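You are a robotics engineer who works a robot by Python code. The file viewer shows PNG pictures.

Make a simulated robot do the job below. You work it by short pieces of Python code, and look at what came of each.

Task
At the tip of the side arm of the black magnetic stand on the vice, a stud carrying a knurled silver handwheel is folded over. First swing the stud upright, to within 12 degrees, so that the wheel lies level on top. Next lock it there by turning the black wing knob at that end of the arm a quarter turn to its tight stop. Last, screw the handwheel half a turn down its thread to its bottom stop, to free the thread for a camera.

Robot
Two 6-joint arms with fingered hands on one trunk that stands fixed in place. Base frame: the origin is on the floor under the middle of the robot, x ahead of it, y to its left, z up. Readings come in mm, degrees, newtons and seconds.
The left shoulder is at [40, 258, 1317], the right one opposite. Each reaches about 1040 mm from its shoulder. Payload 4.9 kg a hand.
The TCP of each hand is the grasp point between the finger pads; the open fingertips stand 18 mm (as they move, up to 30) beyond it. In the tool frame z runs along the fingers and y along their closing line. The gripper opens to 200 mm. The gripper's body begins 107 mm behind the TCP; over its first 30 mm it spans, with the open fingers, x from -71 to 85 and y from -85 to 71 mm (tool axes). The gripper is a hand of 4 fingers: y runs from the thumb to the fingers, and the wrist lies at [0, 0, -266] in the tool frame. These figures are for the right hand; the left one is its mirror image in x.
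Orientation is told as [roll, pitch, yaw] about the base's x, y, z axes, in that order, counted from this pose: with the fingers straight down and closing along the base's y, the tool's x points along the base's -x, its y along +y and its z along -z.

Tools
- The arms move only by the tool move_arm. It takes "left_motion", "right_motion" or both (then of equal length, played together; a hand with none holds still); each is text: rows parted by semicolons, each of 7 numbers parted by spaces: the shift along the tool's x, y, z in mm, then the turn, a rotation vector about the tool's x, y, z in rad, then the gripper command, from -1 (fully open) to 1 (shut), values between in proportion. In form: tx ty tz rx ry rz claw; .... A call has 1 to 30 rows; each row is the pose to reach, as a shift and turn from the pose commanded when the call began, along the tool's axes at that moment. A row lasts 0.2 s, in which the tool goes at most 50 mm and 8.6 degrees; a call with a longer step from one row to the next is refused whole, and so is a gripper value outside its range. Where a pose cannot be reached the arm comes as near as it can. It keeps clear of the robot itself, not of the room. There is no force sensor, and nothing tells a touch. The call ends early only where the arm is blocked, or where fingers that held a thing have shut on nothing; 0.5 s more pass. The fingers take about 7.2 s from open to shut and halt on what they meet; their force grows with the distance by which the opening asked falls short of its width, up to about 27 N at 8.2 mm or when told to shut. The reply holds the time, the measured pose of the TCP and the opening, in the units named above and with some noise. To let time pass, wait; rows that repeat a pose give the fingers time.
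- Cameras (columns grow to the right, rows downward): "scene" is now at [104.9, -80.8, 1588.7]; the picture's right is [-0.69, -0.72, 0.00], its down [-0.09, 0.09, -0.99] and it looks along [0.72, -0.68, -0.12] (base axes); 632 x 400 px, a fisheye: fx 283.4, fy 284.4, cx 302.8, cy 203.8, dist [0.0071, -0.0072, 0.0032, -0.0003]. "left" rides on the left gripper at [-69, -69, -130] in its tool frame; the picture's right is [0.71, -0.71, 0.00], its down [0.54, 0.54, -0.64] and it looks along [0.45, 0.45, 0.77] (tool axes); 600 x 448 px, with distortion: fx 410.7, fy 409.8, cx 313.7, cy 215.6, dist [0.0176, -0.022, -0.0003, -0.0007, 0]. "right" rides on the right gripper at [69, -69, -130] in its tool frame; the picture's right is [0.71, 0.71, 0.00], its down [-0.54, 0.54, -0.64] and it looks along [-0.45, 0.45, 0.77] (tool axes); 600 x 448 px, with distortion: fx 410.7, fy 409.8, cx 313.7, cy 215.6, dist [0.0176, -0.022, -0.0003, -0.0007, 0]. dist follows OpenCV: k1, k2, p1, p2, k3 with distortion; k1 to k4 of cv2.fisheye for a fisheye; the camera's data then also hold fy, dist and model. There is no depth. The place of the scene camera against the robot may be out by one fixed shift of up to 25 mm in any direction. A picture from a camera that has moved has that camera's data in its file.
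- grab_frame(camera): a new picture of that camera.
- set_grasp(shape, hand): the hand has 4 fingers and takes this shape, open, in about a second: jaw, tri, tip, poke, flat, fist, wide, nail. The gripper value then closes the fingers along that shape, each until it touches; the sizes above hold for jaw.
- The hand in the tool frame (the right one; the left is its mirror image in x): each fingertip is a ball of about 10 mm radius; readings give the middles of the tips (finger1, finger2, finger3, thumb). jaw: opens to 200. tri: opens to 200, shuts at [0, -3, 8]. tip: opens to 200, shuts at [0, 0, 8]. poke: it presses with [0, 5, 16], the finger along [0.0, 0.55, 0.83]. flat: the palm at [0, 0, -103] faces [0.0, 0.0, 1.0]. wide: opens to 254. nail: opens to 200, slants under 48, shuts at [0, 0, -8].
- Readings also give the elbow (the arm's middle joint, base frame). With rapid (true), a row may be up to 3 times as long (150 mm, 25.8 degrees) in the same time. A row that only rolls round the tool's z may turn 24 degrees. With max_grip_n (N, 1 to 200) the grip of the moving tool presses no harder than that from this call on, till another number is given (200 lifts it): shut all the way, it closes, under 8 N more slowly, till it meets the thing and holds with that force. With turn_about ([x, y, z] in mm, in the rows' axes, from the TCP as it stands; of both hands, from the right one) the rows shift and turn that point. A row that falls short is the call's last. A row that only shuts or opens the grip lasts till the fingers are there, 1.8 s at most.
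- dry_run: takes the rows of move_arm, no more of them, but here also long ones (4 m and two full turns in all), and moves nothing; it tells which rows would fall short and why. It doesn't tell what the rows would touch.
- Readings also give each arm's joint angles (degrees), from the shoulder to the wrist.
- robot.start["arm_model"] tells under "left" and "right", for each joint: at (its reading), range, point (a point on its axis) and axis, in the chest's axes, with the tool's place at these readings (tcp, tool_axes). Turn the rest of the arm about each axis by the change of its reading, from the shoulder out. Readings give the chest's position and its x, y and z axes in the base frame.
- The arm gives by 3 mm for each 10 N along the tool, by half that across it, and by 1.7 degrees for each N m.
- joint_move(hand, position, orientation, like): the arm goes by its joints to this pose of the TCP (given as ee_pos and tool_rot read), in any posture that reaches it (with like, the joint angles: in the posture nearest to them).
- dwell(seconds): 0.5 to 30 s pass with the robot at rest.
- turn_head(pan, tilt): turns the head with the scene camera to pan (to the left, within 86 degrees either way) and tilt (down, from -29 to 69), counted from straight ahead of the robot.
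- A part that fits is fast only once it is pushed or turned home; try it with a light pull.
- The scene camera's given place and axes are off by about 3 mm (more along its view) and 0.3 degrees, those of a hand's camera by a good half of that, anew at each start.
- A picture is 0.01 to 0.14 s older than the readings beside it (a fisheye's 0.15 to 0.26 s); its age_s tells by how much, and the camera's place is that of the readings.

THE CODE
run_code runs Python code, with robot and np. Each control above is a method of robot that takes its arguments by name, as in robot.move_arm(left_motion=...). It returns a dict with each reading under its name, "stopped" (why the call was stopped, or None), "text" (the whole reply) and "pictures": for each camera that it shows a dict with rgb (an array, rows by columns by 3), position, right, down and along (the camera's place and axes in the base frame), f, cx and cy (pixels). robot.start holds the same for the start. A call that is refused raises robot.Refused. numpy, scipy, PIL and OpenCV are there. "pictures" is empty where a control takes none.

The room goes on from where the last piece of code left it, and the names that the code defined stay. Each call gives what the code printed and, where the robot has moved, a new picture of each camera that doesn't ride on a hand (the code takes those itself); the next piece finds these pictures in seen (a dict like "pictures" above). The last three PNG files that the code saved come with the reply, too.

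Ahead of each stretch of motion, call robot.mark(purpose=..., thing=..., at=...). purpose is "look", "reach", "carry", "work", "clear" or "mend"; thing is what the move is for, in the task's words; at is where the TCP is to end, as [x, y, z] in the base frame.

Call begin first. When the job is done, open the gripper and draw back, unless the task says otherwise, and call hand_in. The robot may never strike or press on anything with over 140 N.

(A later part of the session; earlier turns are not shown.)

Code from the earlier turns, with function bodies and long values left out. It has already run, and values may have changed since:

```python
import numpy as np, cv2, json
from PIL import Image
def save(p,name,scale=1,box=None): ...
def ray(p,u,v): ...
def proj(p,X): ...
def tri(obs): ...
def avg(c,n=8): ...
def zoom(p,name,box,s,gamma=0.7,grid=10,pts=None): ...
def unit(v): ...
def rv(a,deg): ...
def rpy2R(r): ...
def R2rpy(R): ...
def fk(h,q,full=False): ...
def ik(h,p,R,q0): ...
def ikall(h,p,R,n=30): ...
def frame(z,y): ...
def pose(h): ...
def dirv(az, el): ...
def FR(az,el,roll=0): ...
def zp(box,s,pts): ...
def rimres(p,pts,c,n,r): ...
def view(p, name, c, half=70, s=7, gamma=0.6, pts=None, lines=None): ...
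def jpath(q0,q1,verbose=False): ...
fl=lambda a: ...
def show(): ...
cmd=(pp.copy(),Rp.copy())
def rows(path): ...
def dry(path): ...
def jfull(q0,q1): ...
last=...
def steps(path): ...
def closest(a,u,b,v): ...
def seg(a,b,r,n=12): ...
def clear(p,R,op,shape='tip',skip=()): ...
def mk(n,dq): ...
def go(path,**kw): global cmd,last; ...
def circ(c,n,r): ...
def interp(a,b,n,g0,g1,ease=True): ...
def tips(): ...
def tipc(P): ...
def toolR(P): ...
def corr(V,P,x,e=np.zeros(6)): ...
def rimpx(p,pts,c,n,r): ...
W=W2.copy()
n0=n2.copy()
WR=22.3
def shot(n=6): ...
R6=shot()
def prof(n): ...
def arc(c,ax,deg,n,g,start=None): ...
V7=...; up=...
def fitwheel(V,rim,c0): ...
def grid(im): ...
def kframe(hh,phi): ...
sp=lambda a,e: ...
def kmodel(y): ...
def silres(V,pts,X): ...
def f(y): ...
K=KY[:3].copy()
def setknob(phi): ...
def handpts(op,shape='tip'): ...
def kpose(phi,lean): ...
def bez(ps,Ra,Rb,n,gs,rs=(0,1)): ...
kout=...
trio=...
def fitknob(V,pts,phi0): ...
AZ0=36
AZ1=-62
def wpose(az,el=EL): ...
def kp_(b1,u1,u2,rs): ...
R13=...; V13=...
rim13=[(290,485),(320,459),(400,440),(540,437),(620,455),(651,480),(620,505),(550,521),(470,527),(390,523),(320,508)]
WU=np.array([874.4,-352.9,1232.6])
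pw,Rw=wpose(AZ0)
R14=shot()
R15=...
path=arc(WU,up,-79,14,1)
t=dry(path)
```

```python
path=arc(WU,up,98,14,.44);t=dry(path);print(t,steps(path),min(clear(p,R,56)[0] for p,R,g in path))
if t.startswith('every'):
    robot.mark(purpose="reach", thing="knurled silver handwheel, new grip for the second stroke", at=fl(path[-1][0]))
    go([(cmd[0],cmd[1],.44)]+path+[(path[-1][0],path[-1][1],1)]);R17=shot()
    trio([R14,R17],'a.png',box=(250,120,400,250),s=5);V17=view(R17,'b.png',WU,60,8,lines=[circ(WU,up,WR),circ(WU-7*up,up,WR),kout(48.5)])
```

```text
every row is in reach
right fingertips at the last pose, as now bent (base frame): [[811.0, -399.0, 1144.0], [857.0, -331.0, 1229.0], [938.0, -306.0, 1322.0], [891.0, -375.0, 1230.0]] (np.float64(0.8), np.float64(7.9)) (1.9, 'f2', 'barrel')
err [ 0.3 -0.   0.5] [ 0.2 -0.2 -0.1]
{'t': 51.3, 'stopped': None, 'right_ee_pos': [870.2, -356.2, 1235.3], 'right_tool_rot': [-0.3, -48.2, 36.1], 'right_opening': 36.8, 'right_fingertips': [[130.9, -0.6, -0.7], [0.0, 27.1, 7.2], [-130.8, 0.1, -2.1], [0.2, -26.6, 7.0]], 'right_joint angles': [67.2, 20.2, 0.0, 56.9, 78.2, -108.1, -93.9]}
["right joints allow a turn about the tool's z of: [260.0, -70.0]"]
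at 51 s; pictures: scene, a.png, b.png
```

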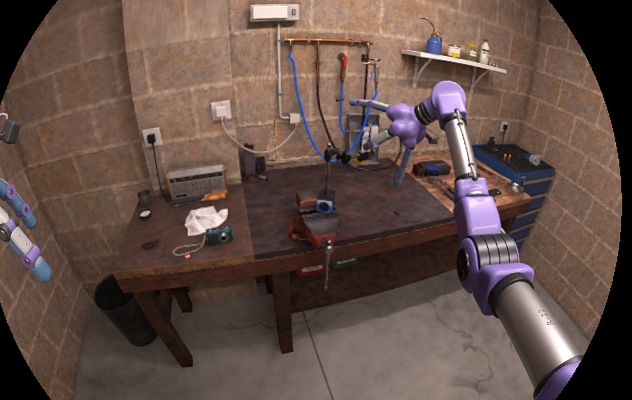

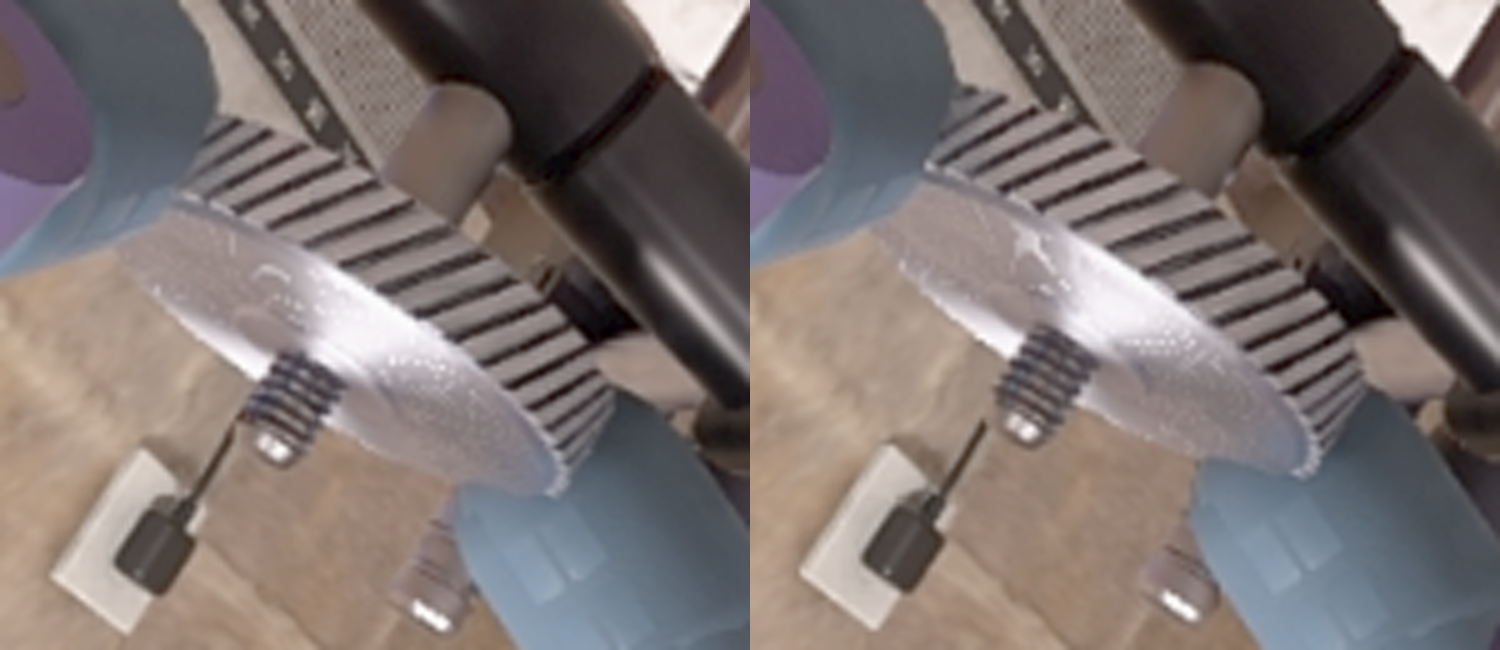

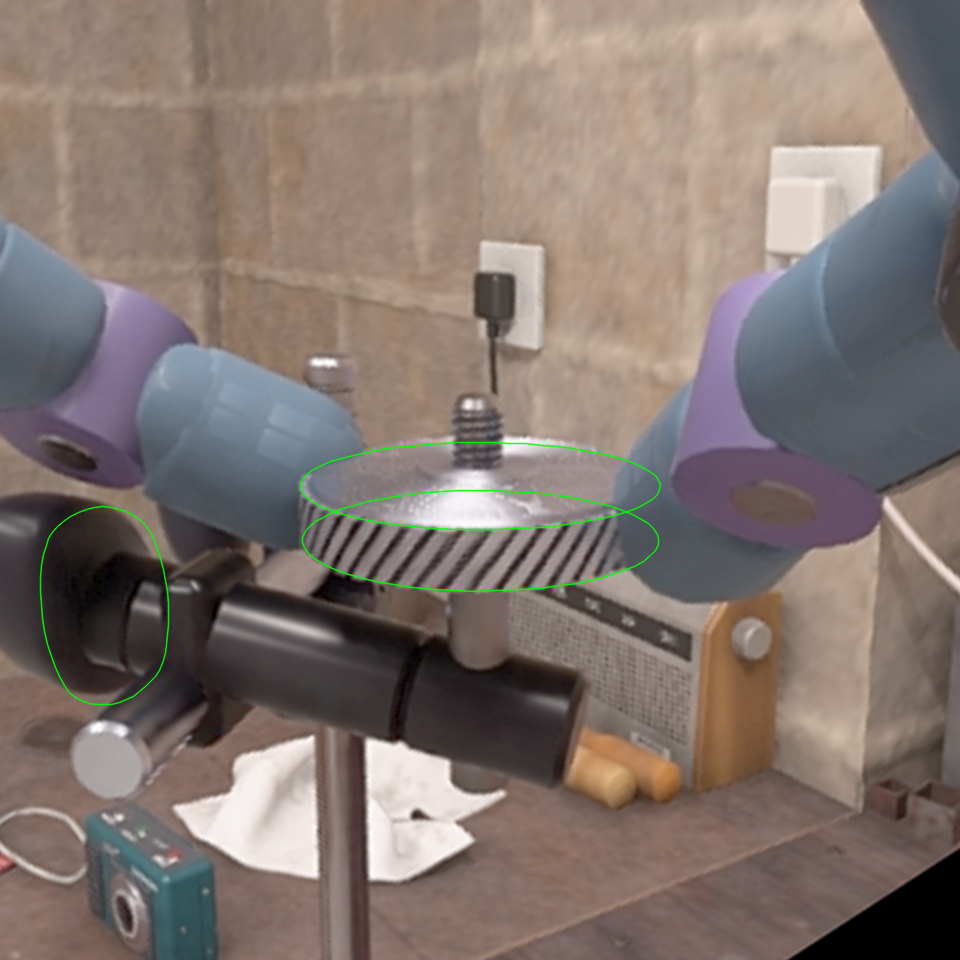

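```python
path=[(p-up*0.8*s,R,g) for (p,R,g),s in zip(arc(WU,up,-76,14,1),prof(14))];t=dry(path)
if t.startswith('every'):
    robot.mark(purpose="work", thing="screw the handwheel down to its bottom stop", at=fl(path[-1][0]))
    go(path);R18=shot()
    trio([R17,R18],'a.png',box=(250,120,400,250),s=5)
```

```text
err [ 0.9  0.4 -0.3] [-0.3 -0.   0.1]
{'t': 55.0, 'stopped': None, 'right_ee_pos': [871.0, -348.9, 1233.7], 'right_tool_rot': [0.4, -48.0, -40.1], 'right_opening': 35.7, 'right_fingertips': [[115.9, 0.4, 5.6], [0.1, 26.2, 7.8], [-115.3, -0.2, 6.2], [0.1, -27.0, 8.0]], 'right_joint angles': [64.4, -3.6, 0.0, 64.9, 3.5, -109.1, -23.7]}
["right joints allow a turn about the tool's z of: [190.0, -140.0]"]
at 55 s; pictures: scene, a.png
```

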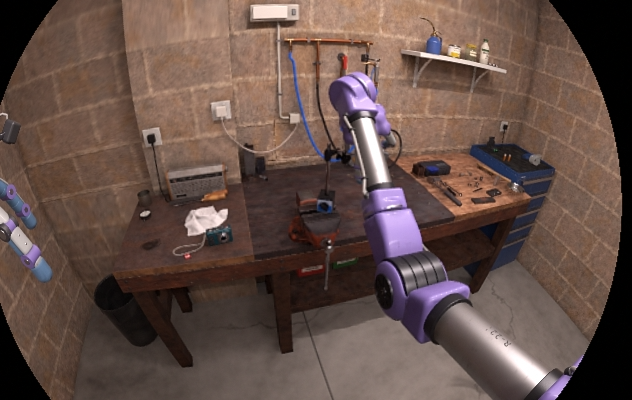

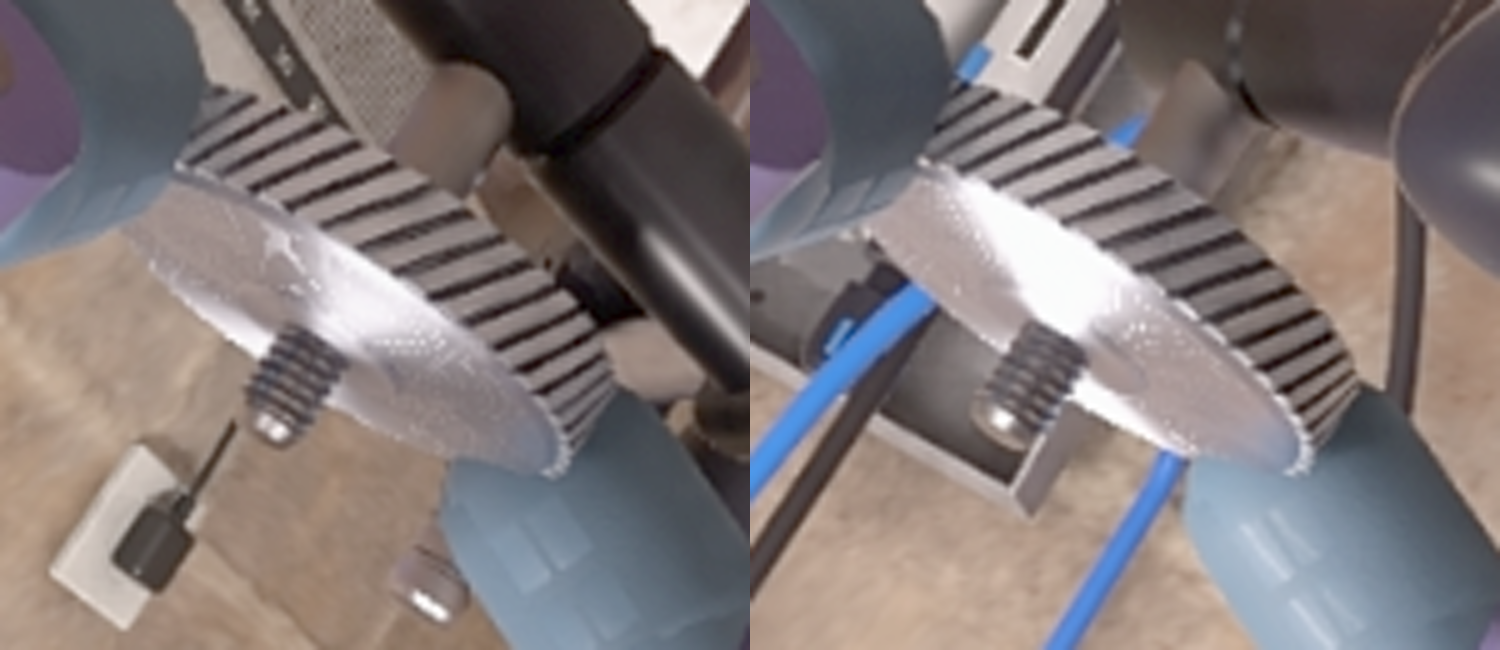

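```python
path=arc(WU,up,-17,5,1)
robot.mark(purpose="work", thing="screw the handwheel down to its bottom stop", at=fl(path[-1][0]))
go(path);R19=shot()
trio([R18,R19],'a.png',box=(250,120,400,250),s=5)
def strip(Ps,name):
    ims=[view(P,'tmp.jpg',WU-2*up,30,16,0.7)['rgb'][250:700] for P in Ps];Image.fromarray(np.vstack(ims)).save(name)
strip([R17,R18,R19],'b.png')
```

```text
err [1.6 1.1 1.5] [-0.4  0.  -0.1]
{'t': 56.3, 'stopped': None, 'right_ee_pos': [873.0, -347.1, 1235.5], 'right_tool_rot': [0.3, -48.0, -56.9], 'right_opening': 35.8, 'right_fingertips': [[115.4, 0.1, 6.4], [1.8, 25.8, 7.5], [-115.3, -0.2, 6.2], [-0.2, -27.3, 8.4]], 'right_joint angles': [73.2, -6.5, 0.0, 46.9, -6.4, -112.0, -3.6]}
["right joints allow a turn about the tool's z of: [170.0, -170.0]"]
at 56 s; pictures: scene, a.png, b.png
```

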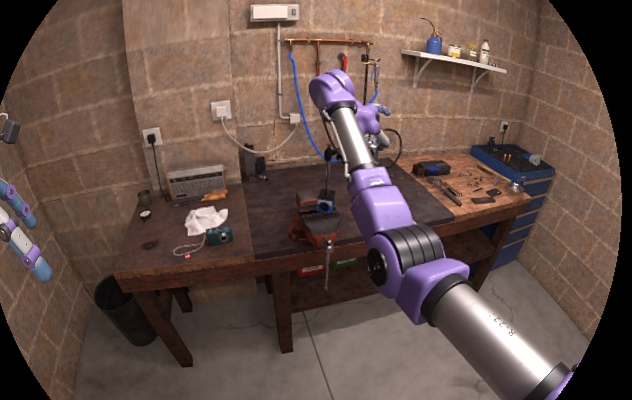

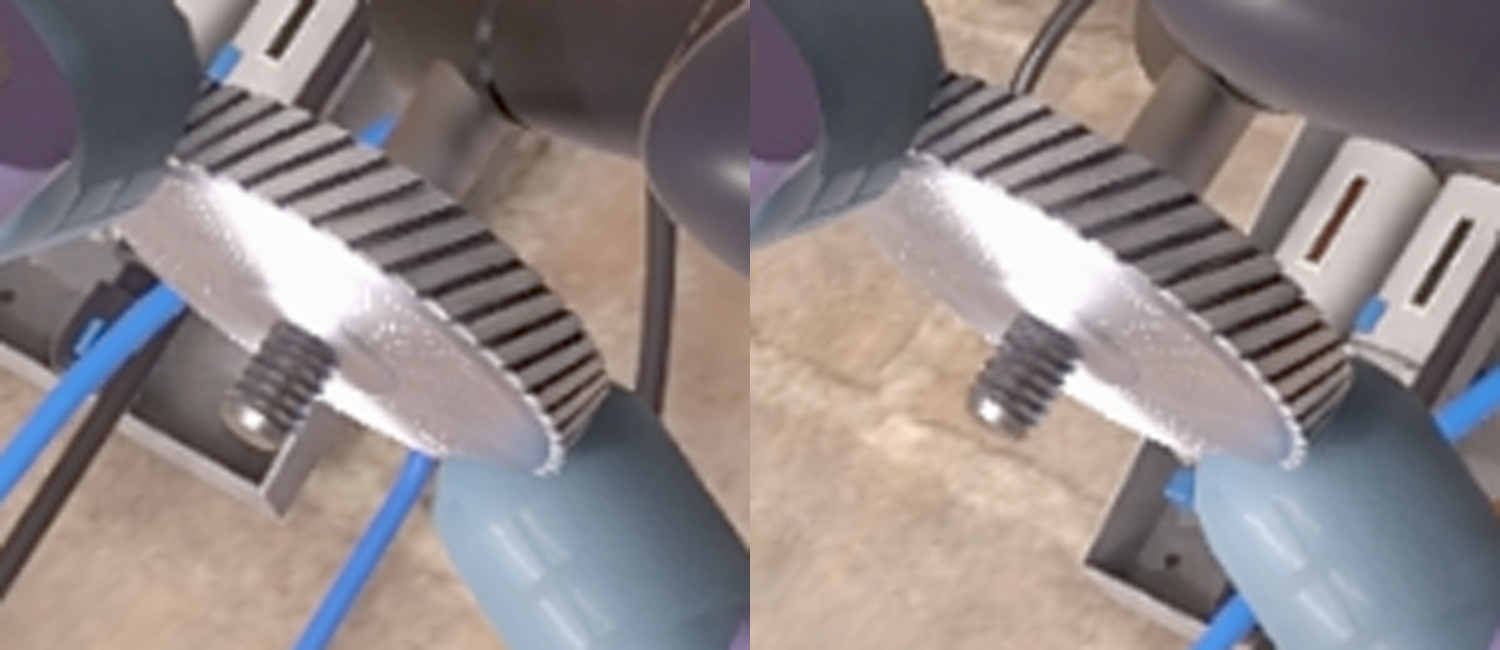

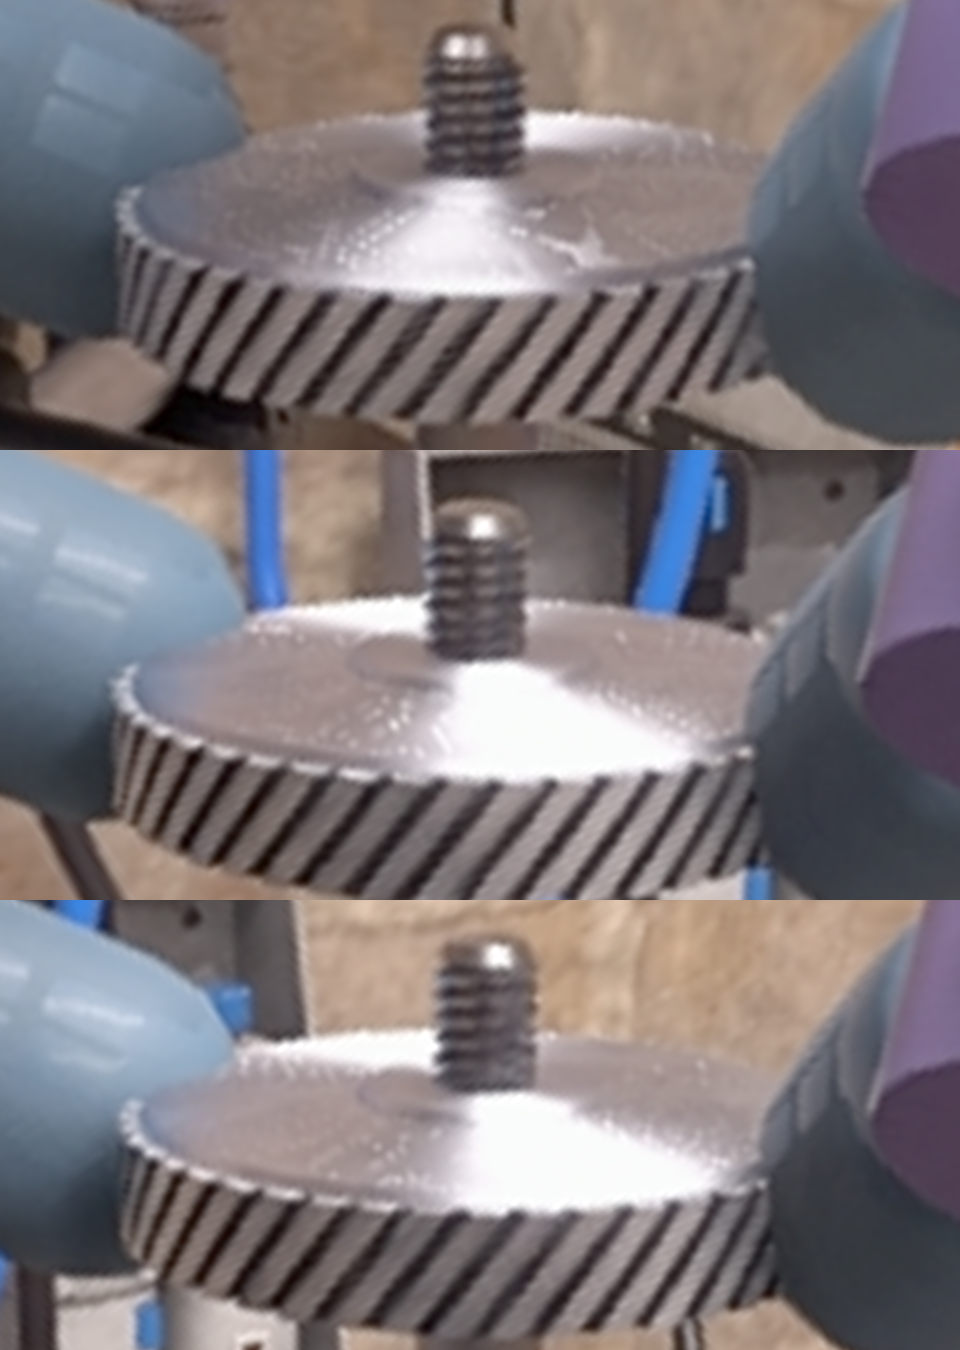

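```python
path=arc(WU,up,-4,2,1)
robot.mark(purpose="work", thing="snug the handwheel against its bottom stop", at=fl(path[-1][0]))
go(path);R20=shot()
strip([R18,R19,R20],'b.png');trio([R19,R20],'a.png',box=(250,120,400,250),s=5)
```

```text
err [1.7 1.  1.4] [-0.6  0.  -0.3]
{'t': 57.1, 'stopped': None, 'right_ee_pos': [873.4, -347.0, 1235.4], 'right_tool_rot': [0.2, -48.0, -60.5], 'right_opening': 36.4, 'right_fingertips': [[115.4, 0.1, 6.4], [1.8, 25.8, 7.5], [-115.3, -0.2, 6.2], [-0.2, -27.3, 8.4]], 'right_joint angles': [76.3, -6.8, 0.0, 40.6, -7.9, -112.5, 1.6]}
["right joints allow a turn about the tool's z of: [170.0, -170.0]"]
at 57 s; pictures: scene, b.png, a.png
```

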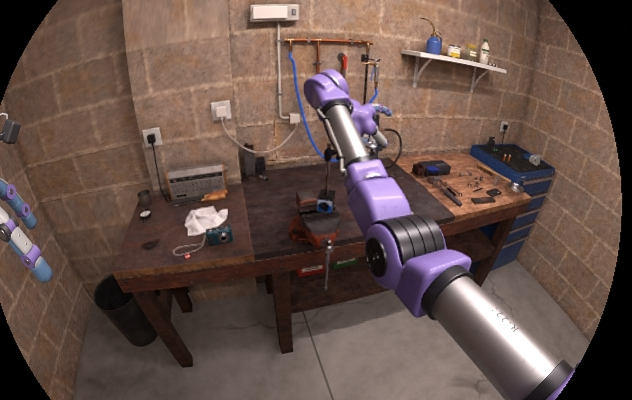

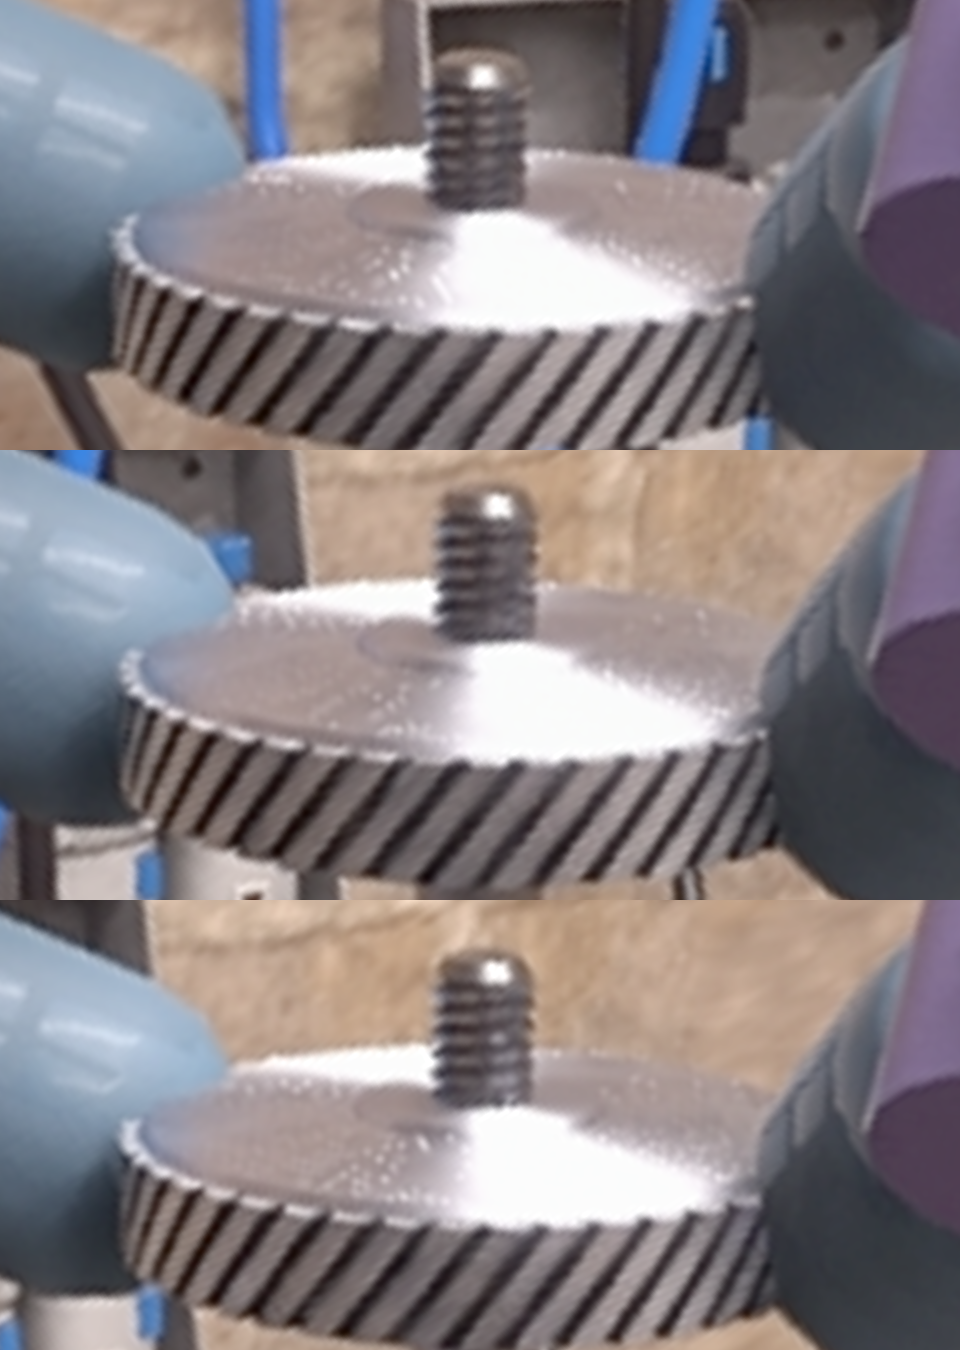

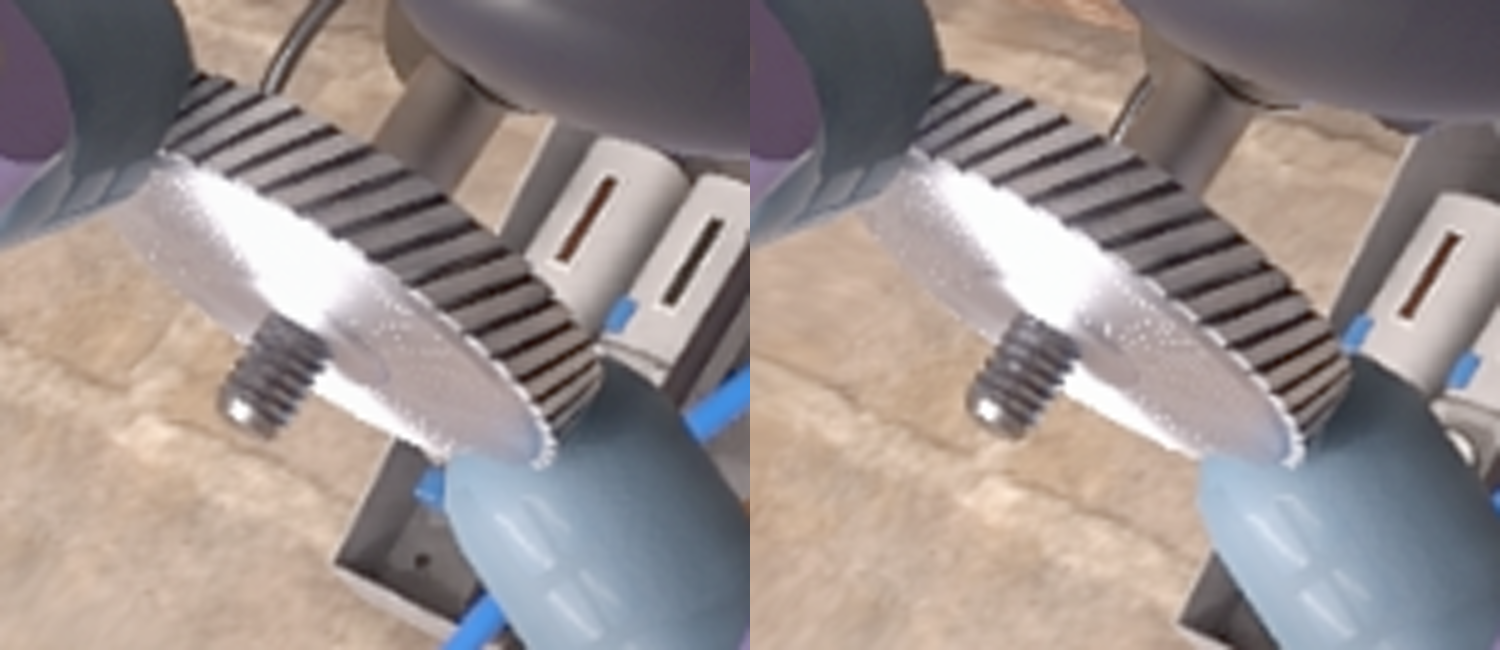

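```python
pf=WU-150*dirv(-35,36);Rf=FR(-35,36)
path=bez([cmd[0],cmd[0]-70*cmd[1][:,2],pf],cmd[1],Rf,10,[.4,.3,-.05],rs=(.15,1))
cl=[clear(p,R,100*(1-g))[0] for p,R,g in path];t=dry(path);print(cl,t,steps(path))
if t.startswith('every') and min(cl)[0]>6:
    robot.mark(purpose="clear", thing="handwheel and magnetic stand", at=fl(pf))
    go([(cmd[0],cmd[1],.4)]+path);R21=shot();save(R21,'a.png',2)
    V21=view(R21,'b.png',(K+WU)/2,60,8,lines=[circ(WU-.6*up,up,WR),kout(48.5)])
```

```text
[(7.8, 'f2', 'wheel'), (13.2, 'f2', 'wheel'), (24.8, 'f2', 'wheel'), (33.0, 'th', 'knob'), (43.0, 'th', 'knob'), (56.6, 'th', 'knob'), (70.7, 'f1i', 'knob'), (85.4, 'f2', 'knob2'), (95.9, 'f2', 'knob2'), (101.9, 'f2', 'knob2')] every row is in reach
right fingertips at the last pose, as now bent (base frame): [[724.0, -247.0, 1224.0], [794.0, -265.0, 1315.0], [834.0, -325.0, 1410.0], [764.0, -310.0, 1316.0]] (np.float64(18.7), np.float64(3.7))
err [ 0.4  0.7 -0.4] [ 0.  -0.2 -0.1]
{'t': 60.6, 'stopped': None, 'right_ee_pos': [775.4, -282.6, 1320.4], 'right_tool_rot': [-0.1, -54.2, -34.9], 'right_opening': 103.4, 'right_fingertips': [[146.0, 0.2, -13.2], [-0.2, 61.5, 7.7], [-144.9, 0.0, -12.5], [-0.2, -62.5, 9.2]], 'right_joint angles': [58.0, -14.2, 0.0, 90.5, 0.0, -122.5, -30.2]}
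["right joints allow a turn about the tool's z of: [200.0, -140.0]"]
at 61 s; pictures: scene, a.png, b.png
```

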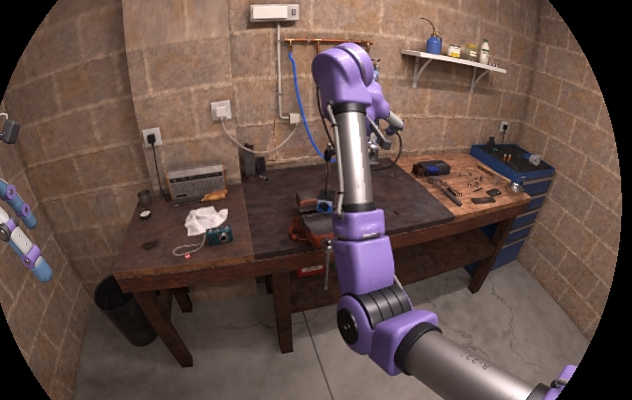

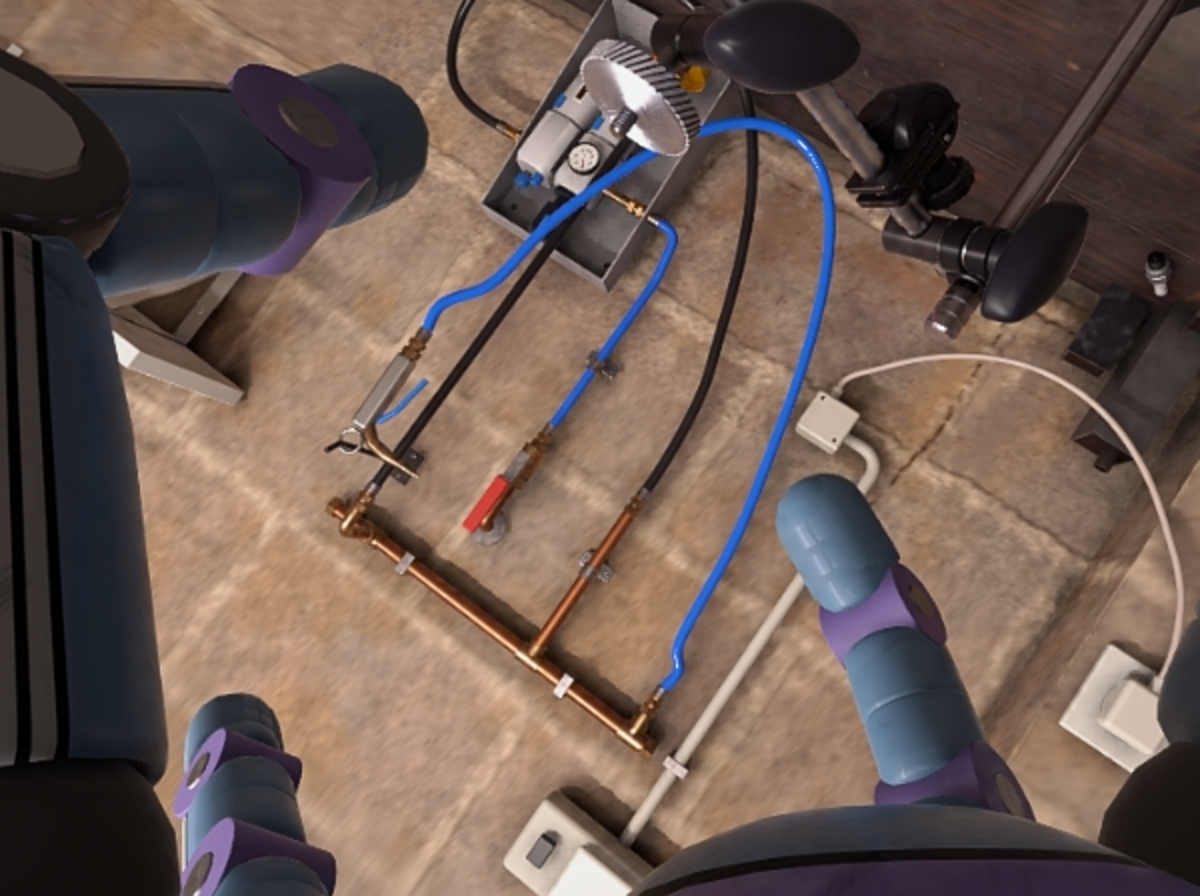

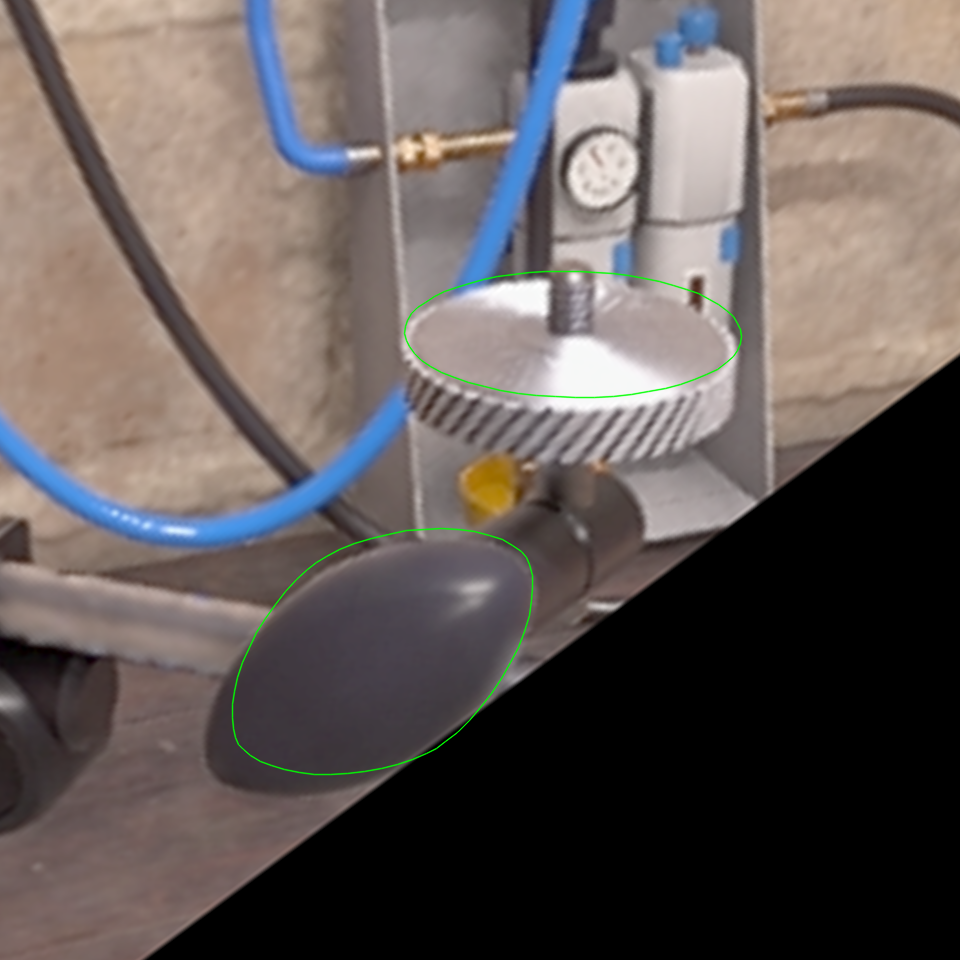

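```python
print(fitwheel(V21,[(404,342),(435,305),(505,282),(640,285),(708,309),(738,348),(708,383),(645,403),(575,408),(495,400),(430,377)],WU))
print(fitknob(V21,[(440,534),(495,540),(527,565),(533,605),(515,660),(480,710),(380,542),(320,568),(240,655),(212,710),(205,750),(222,780),(280,794),(340,790)],49))
```

```text
(array([ 875.245, -353.015, 1230.285]), array([-0.009,  0.003,  1.   ]), np.float64(0.5274912933463932))
(array([ 2.388, -0.876, -2.225, 47.864]), np.float64(4.316604581083992))
at 61 s; pictures: none, as the robot has not moved
```

Request:
hand_in()

```text
Handed in.
```

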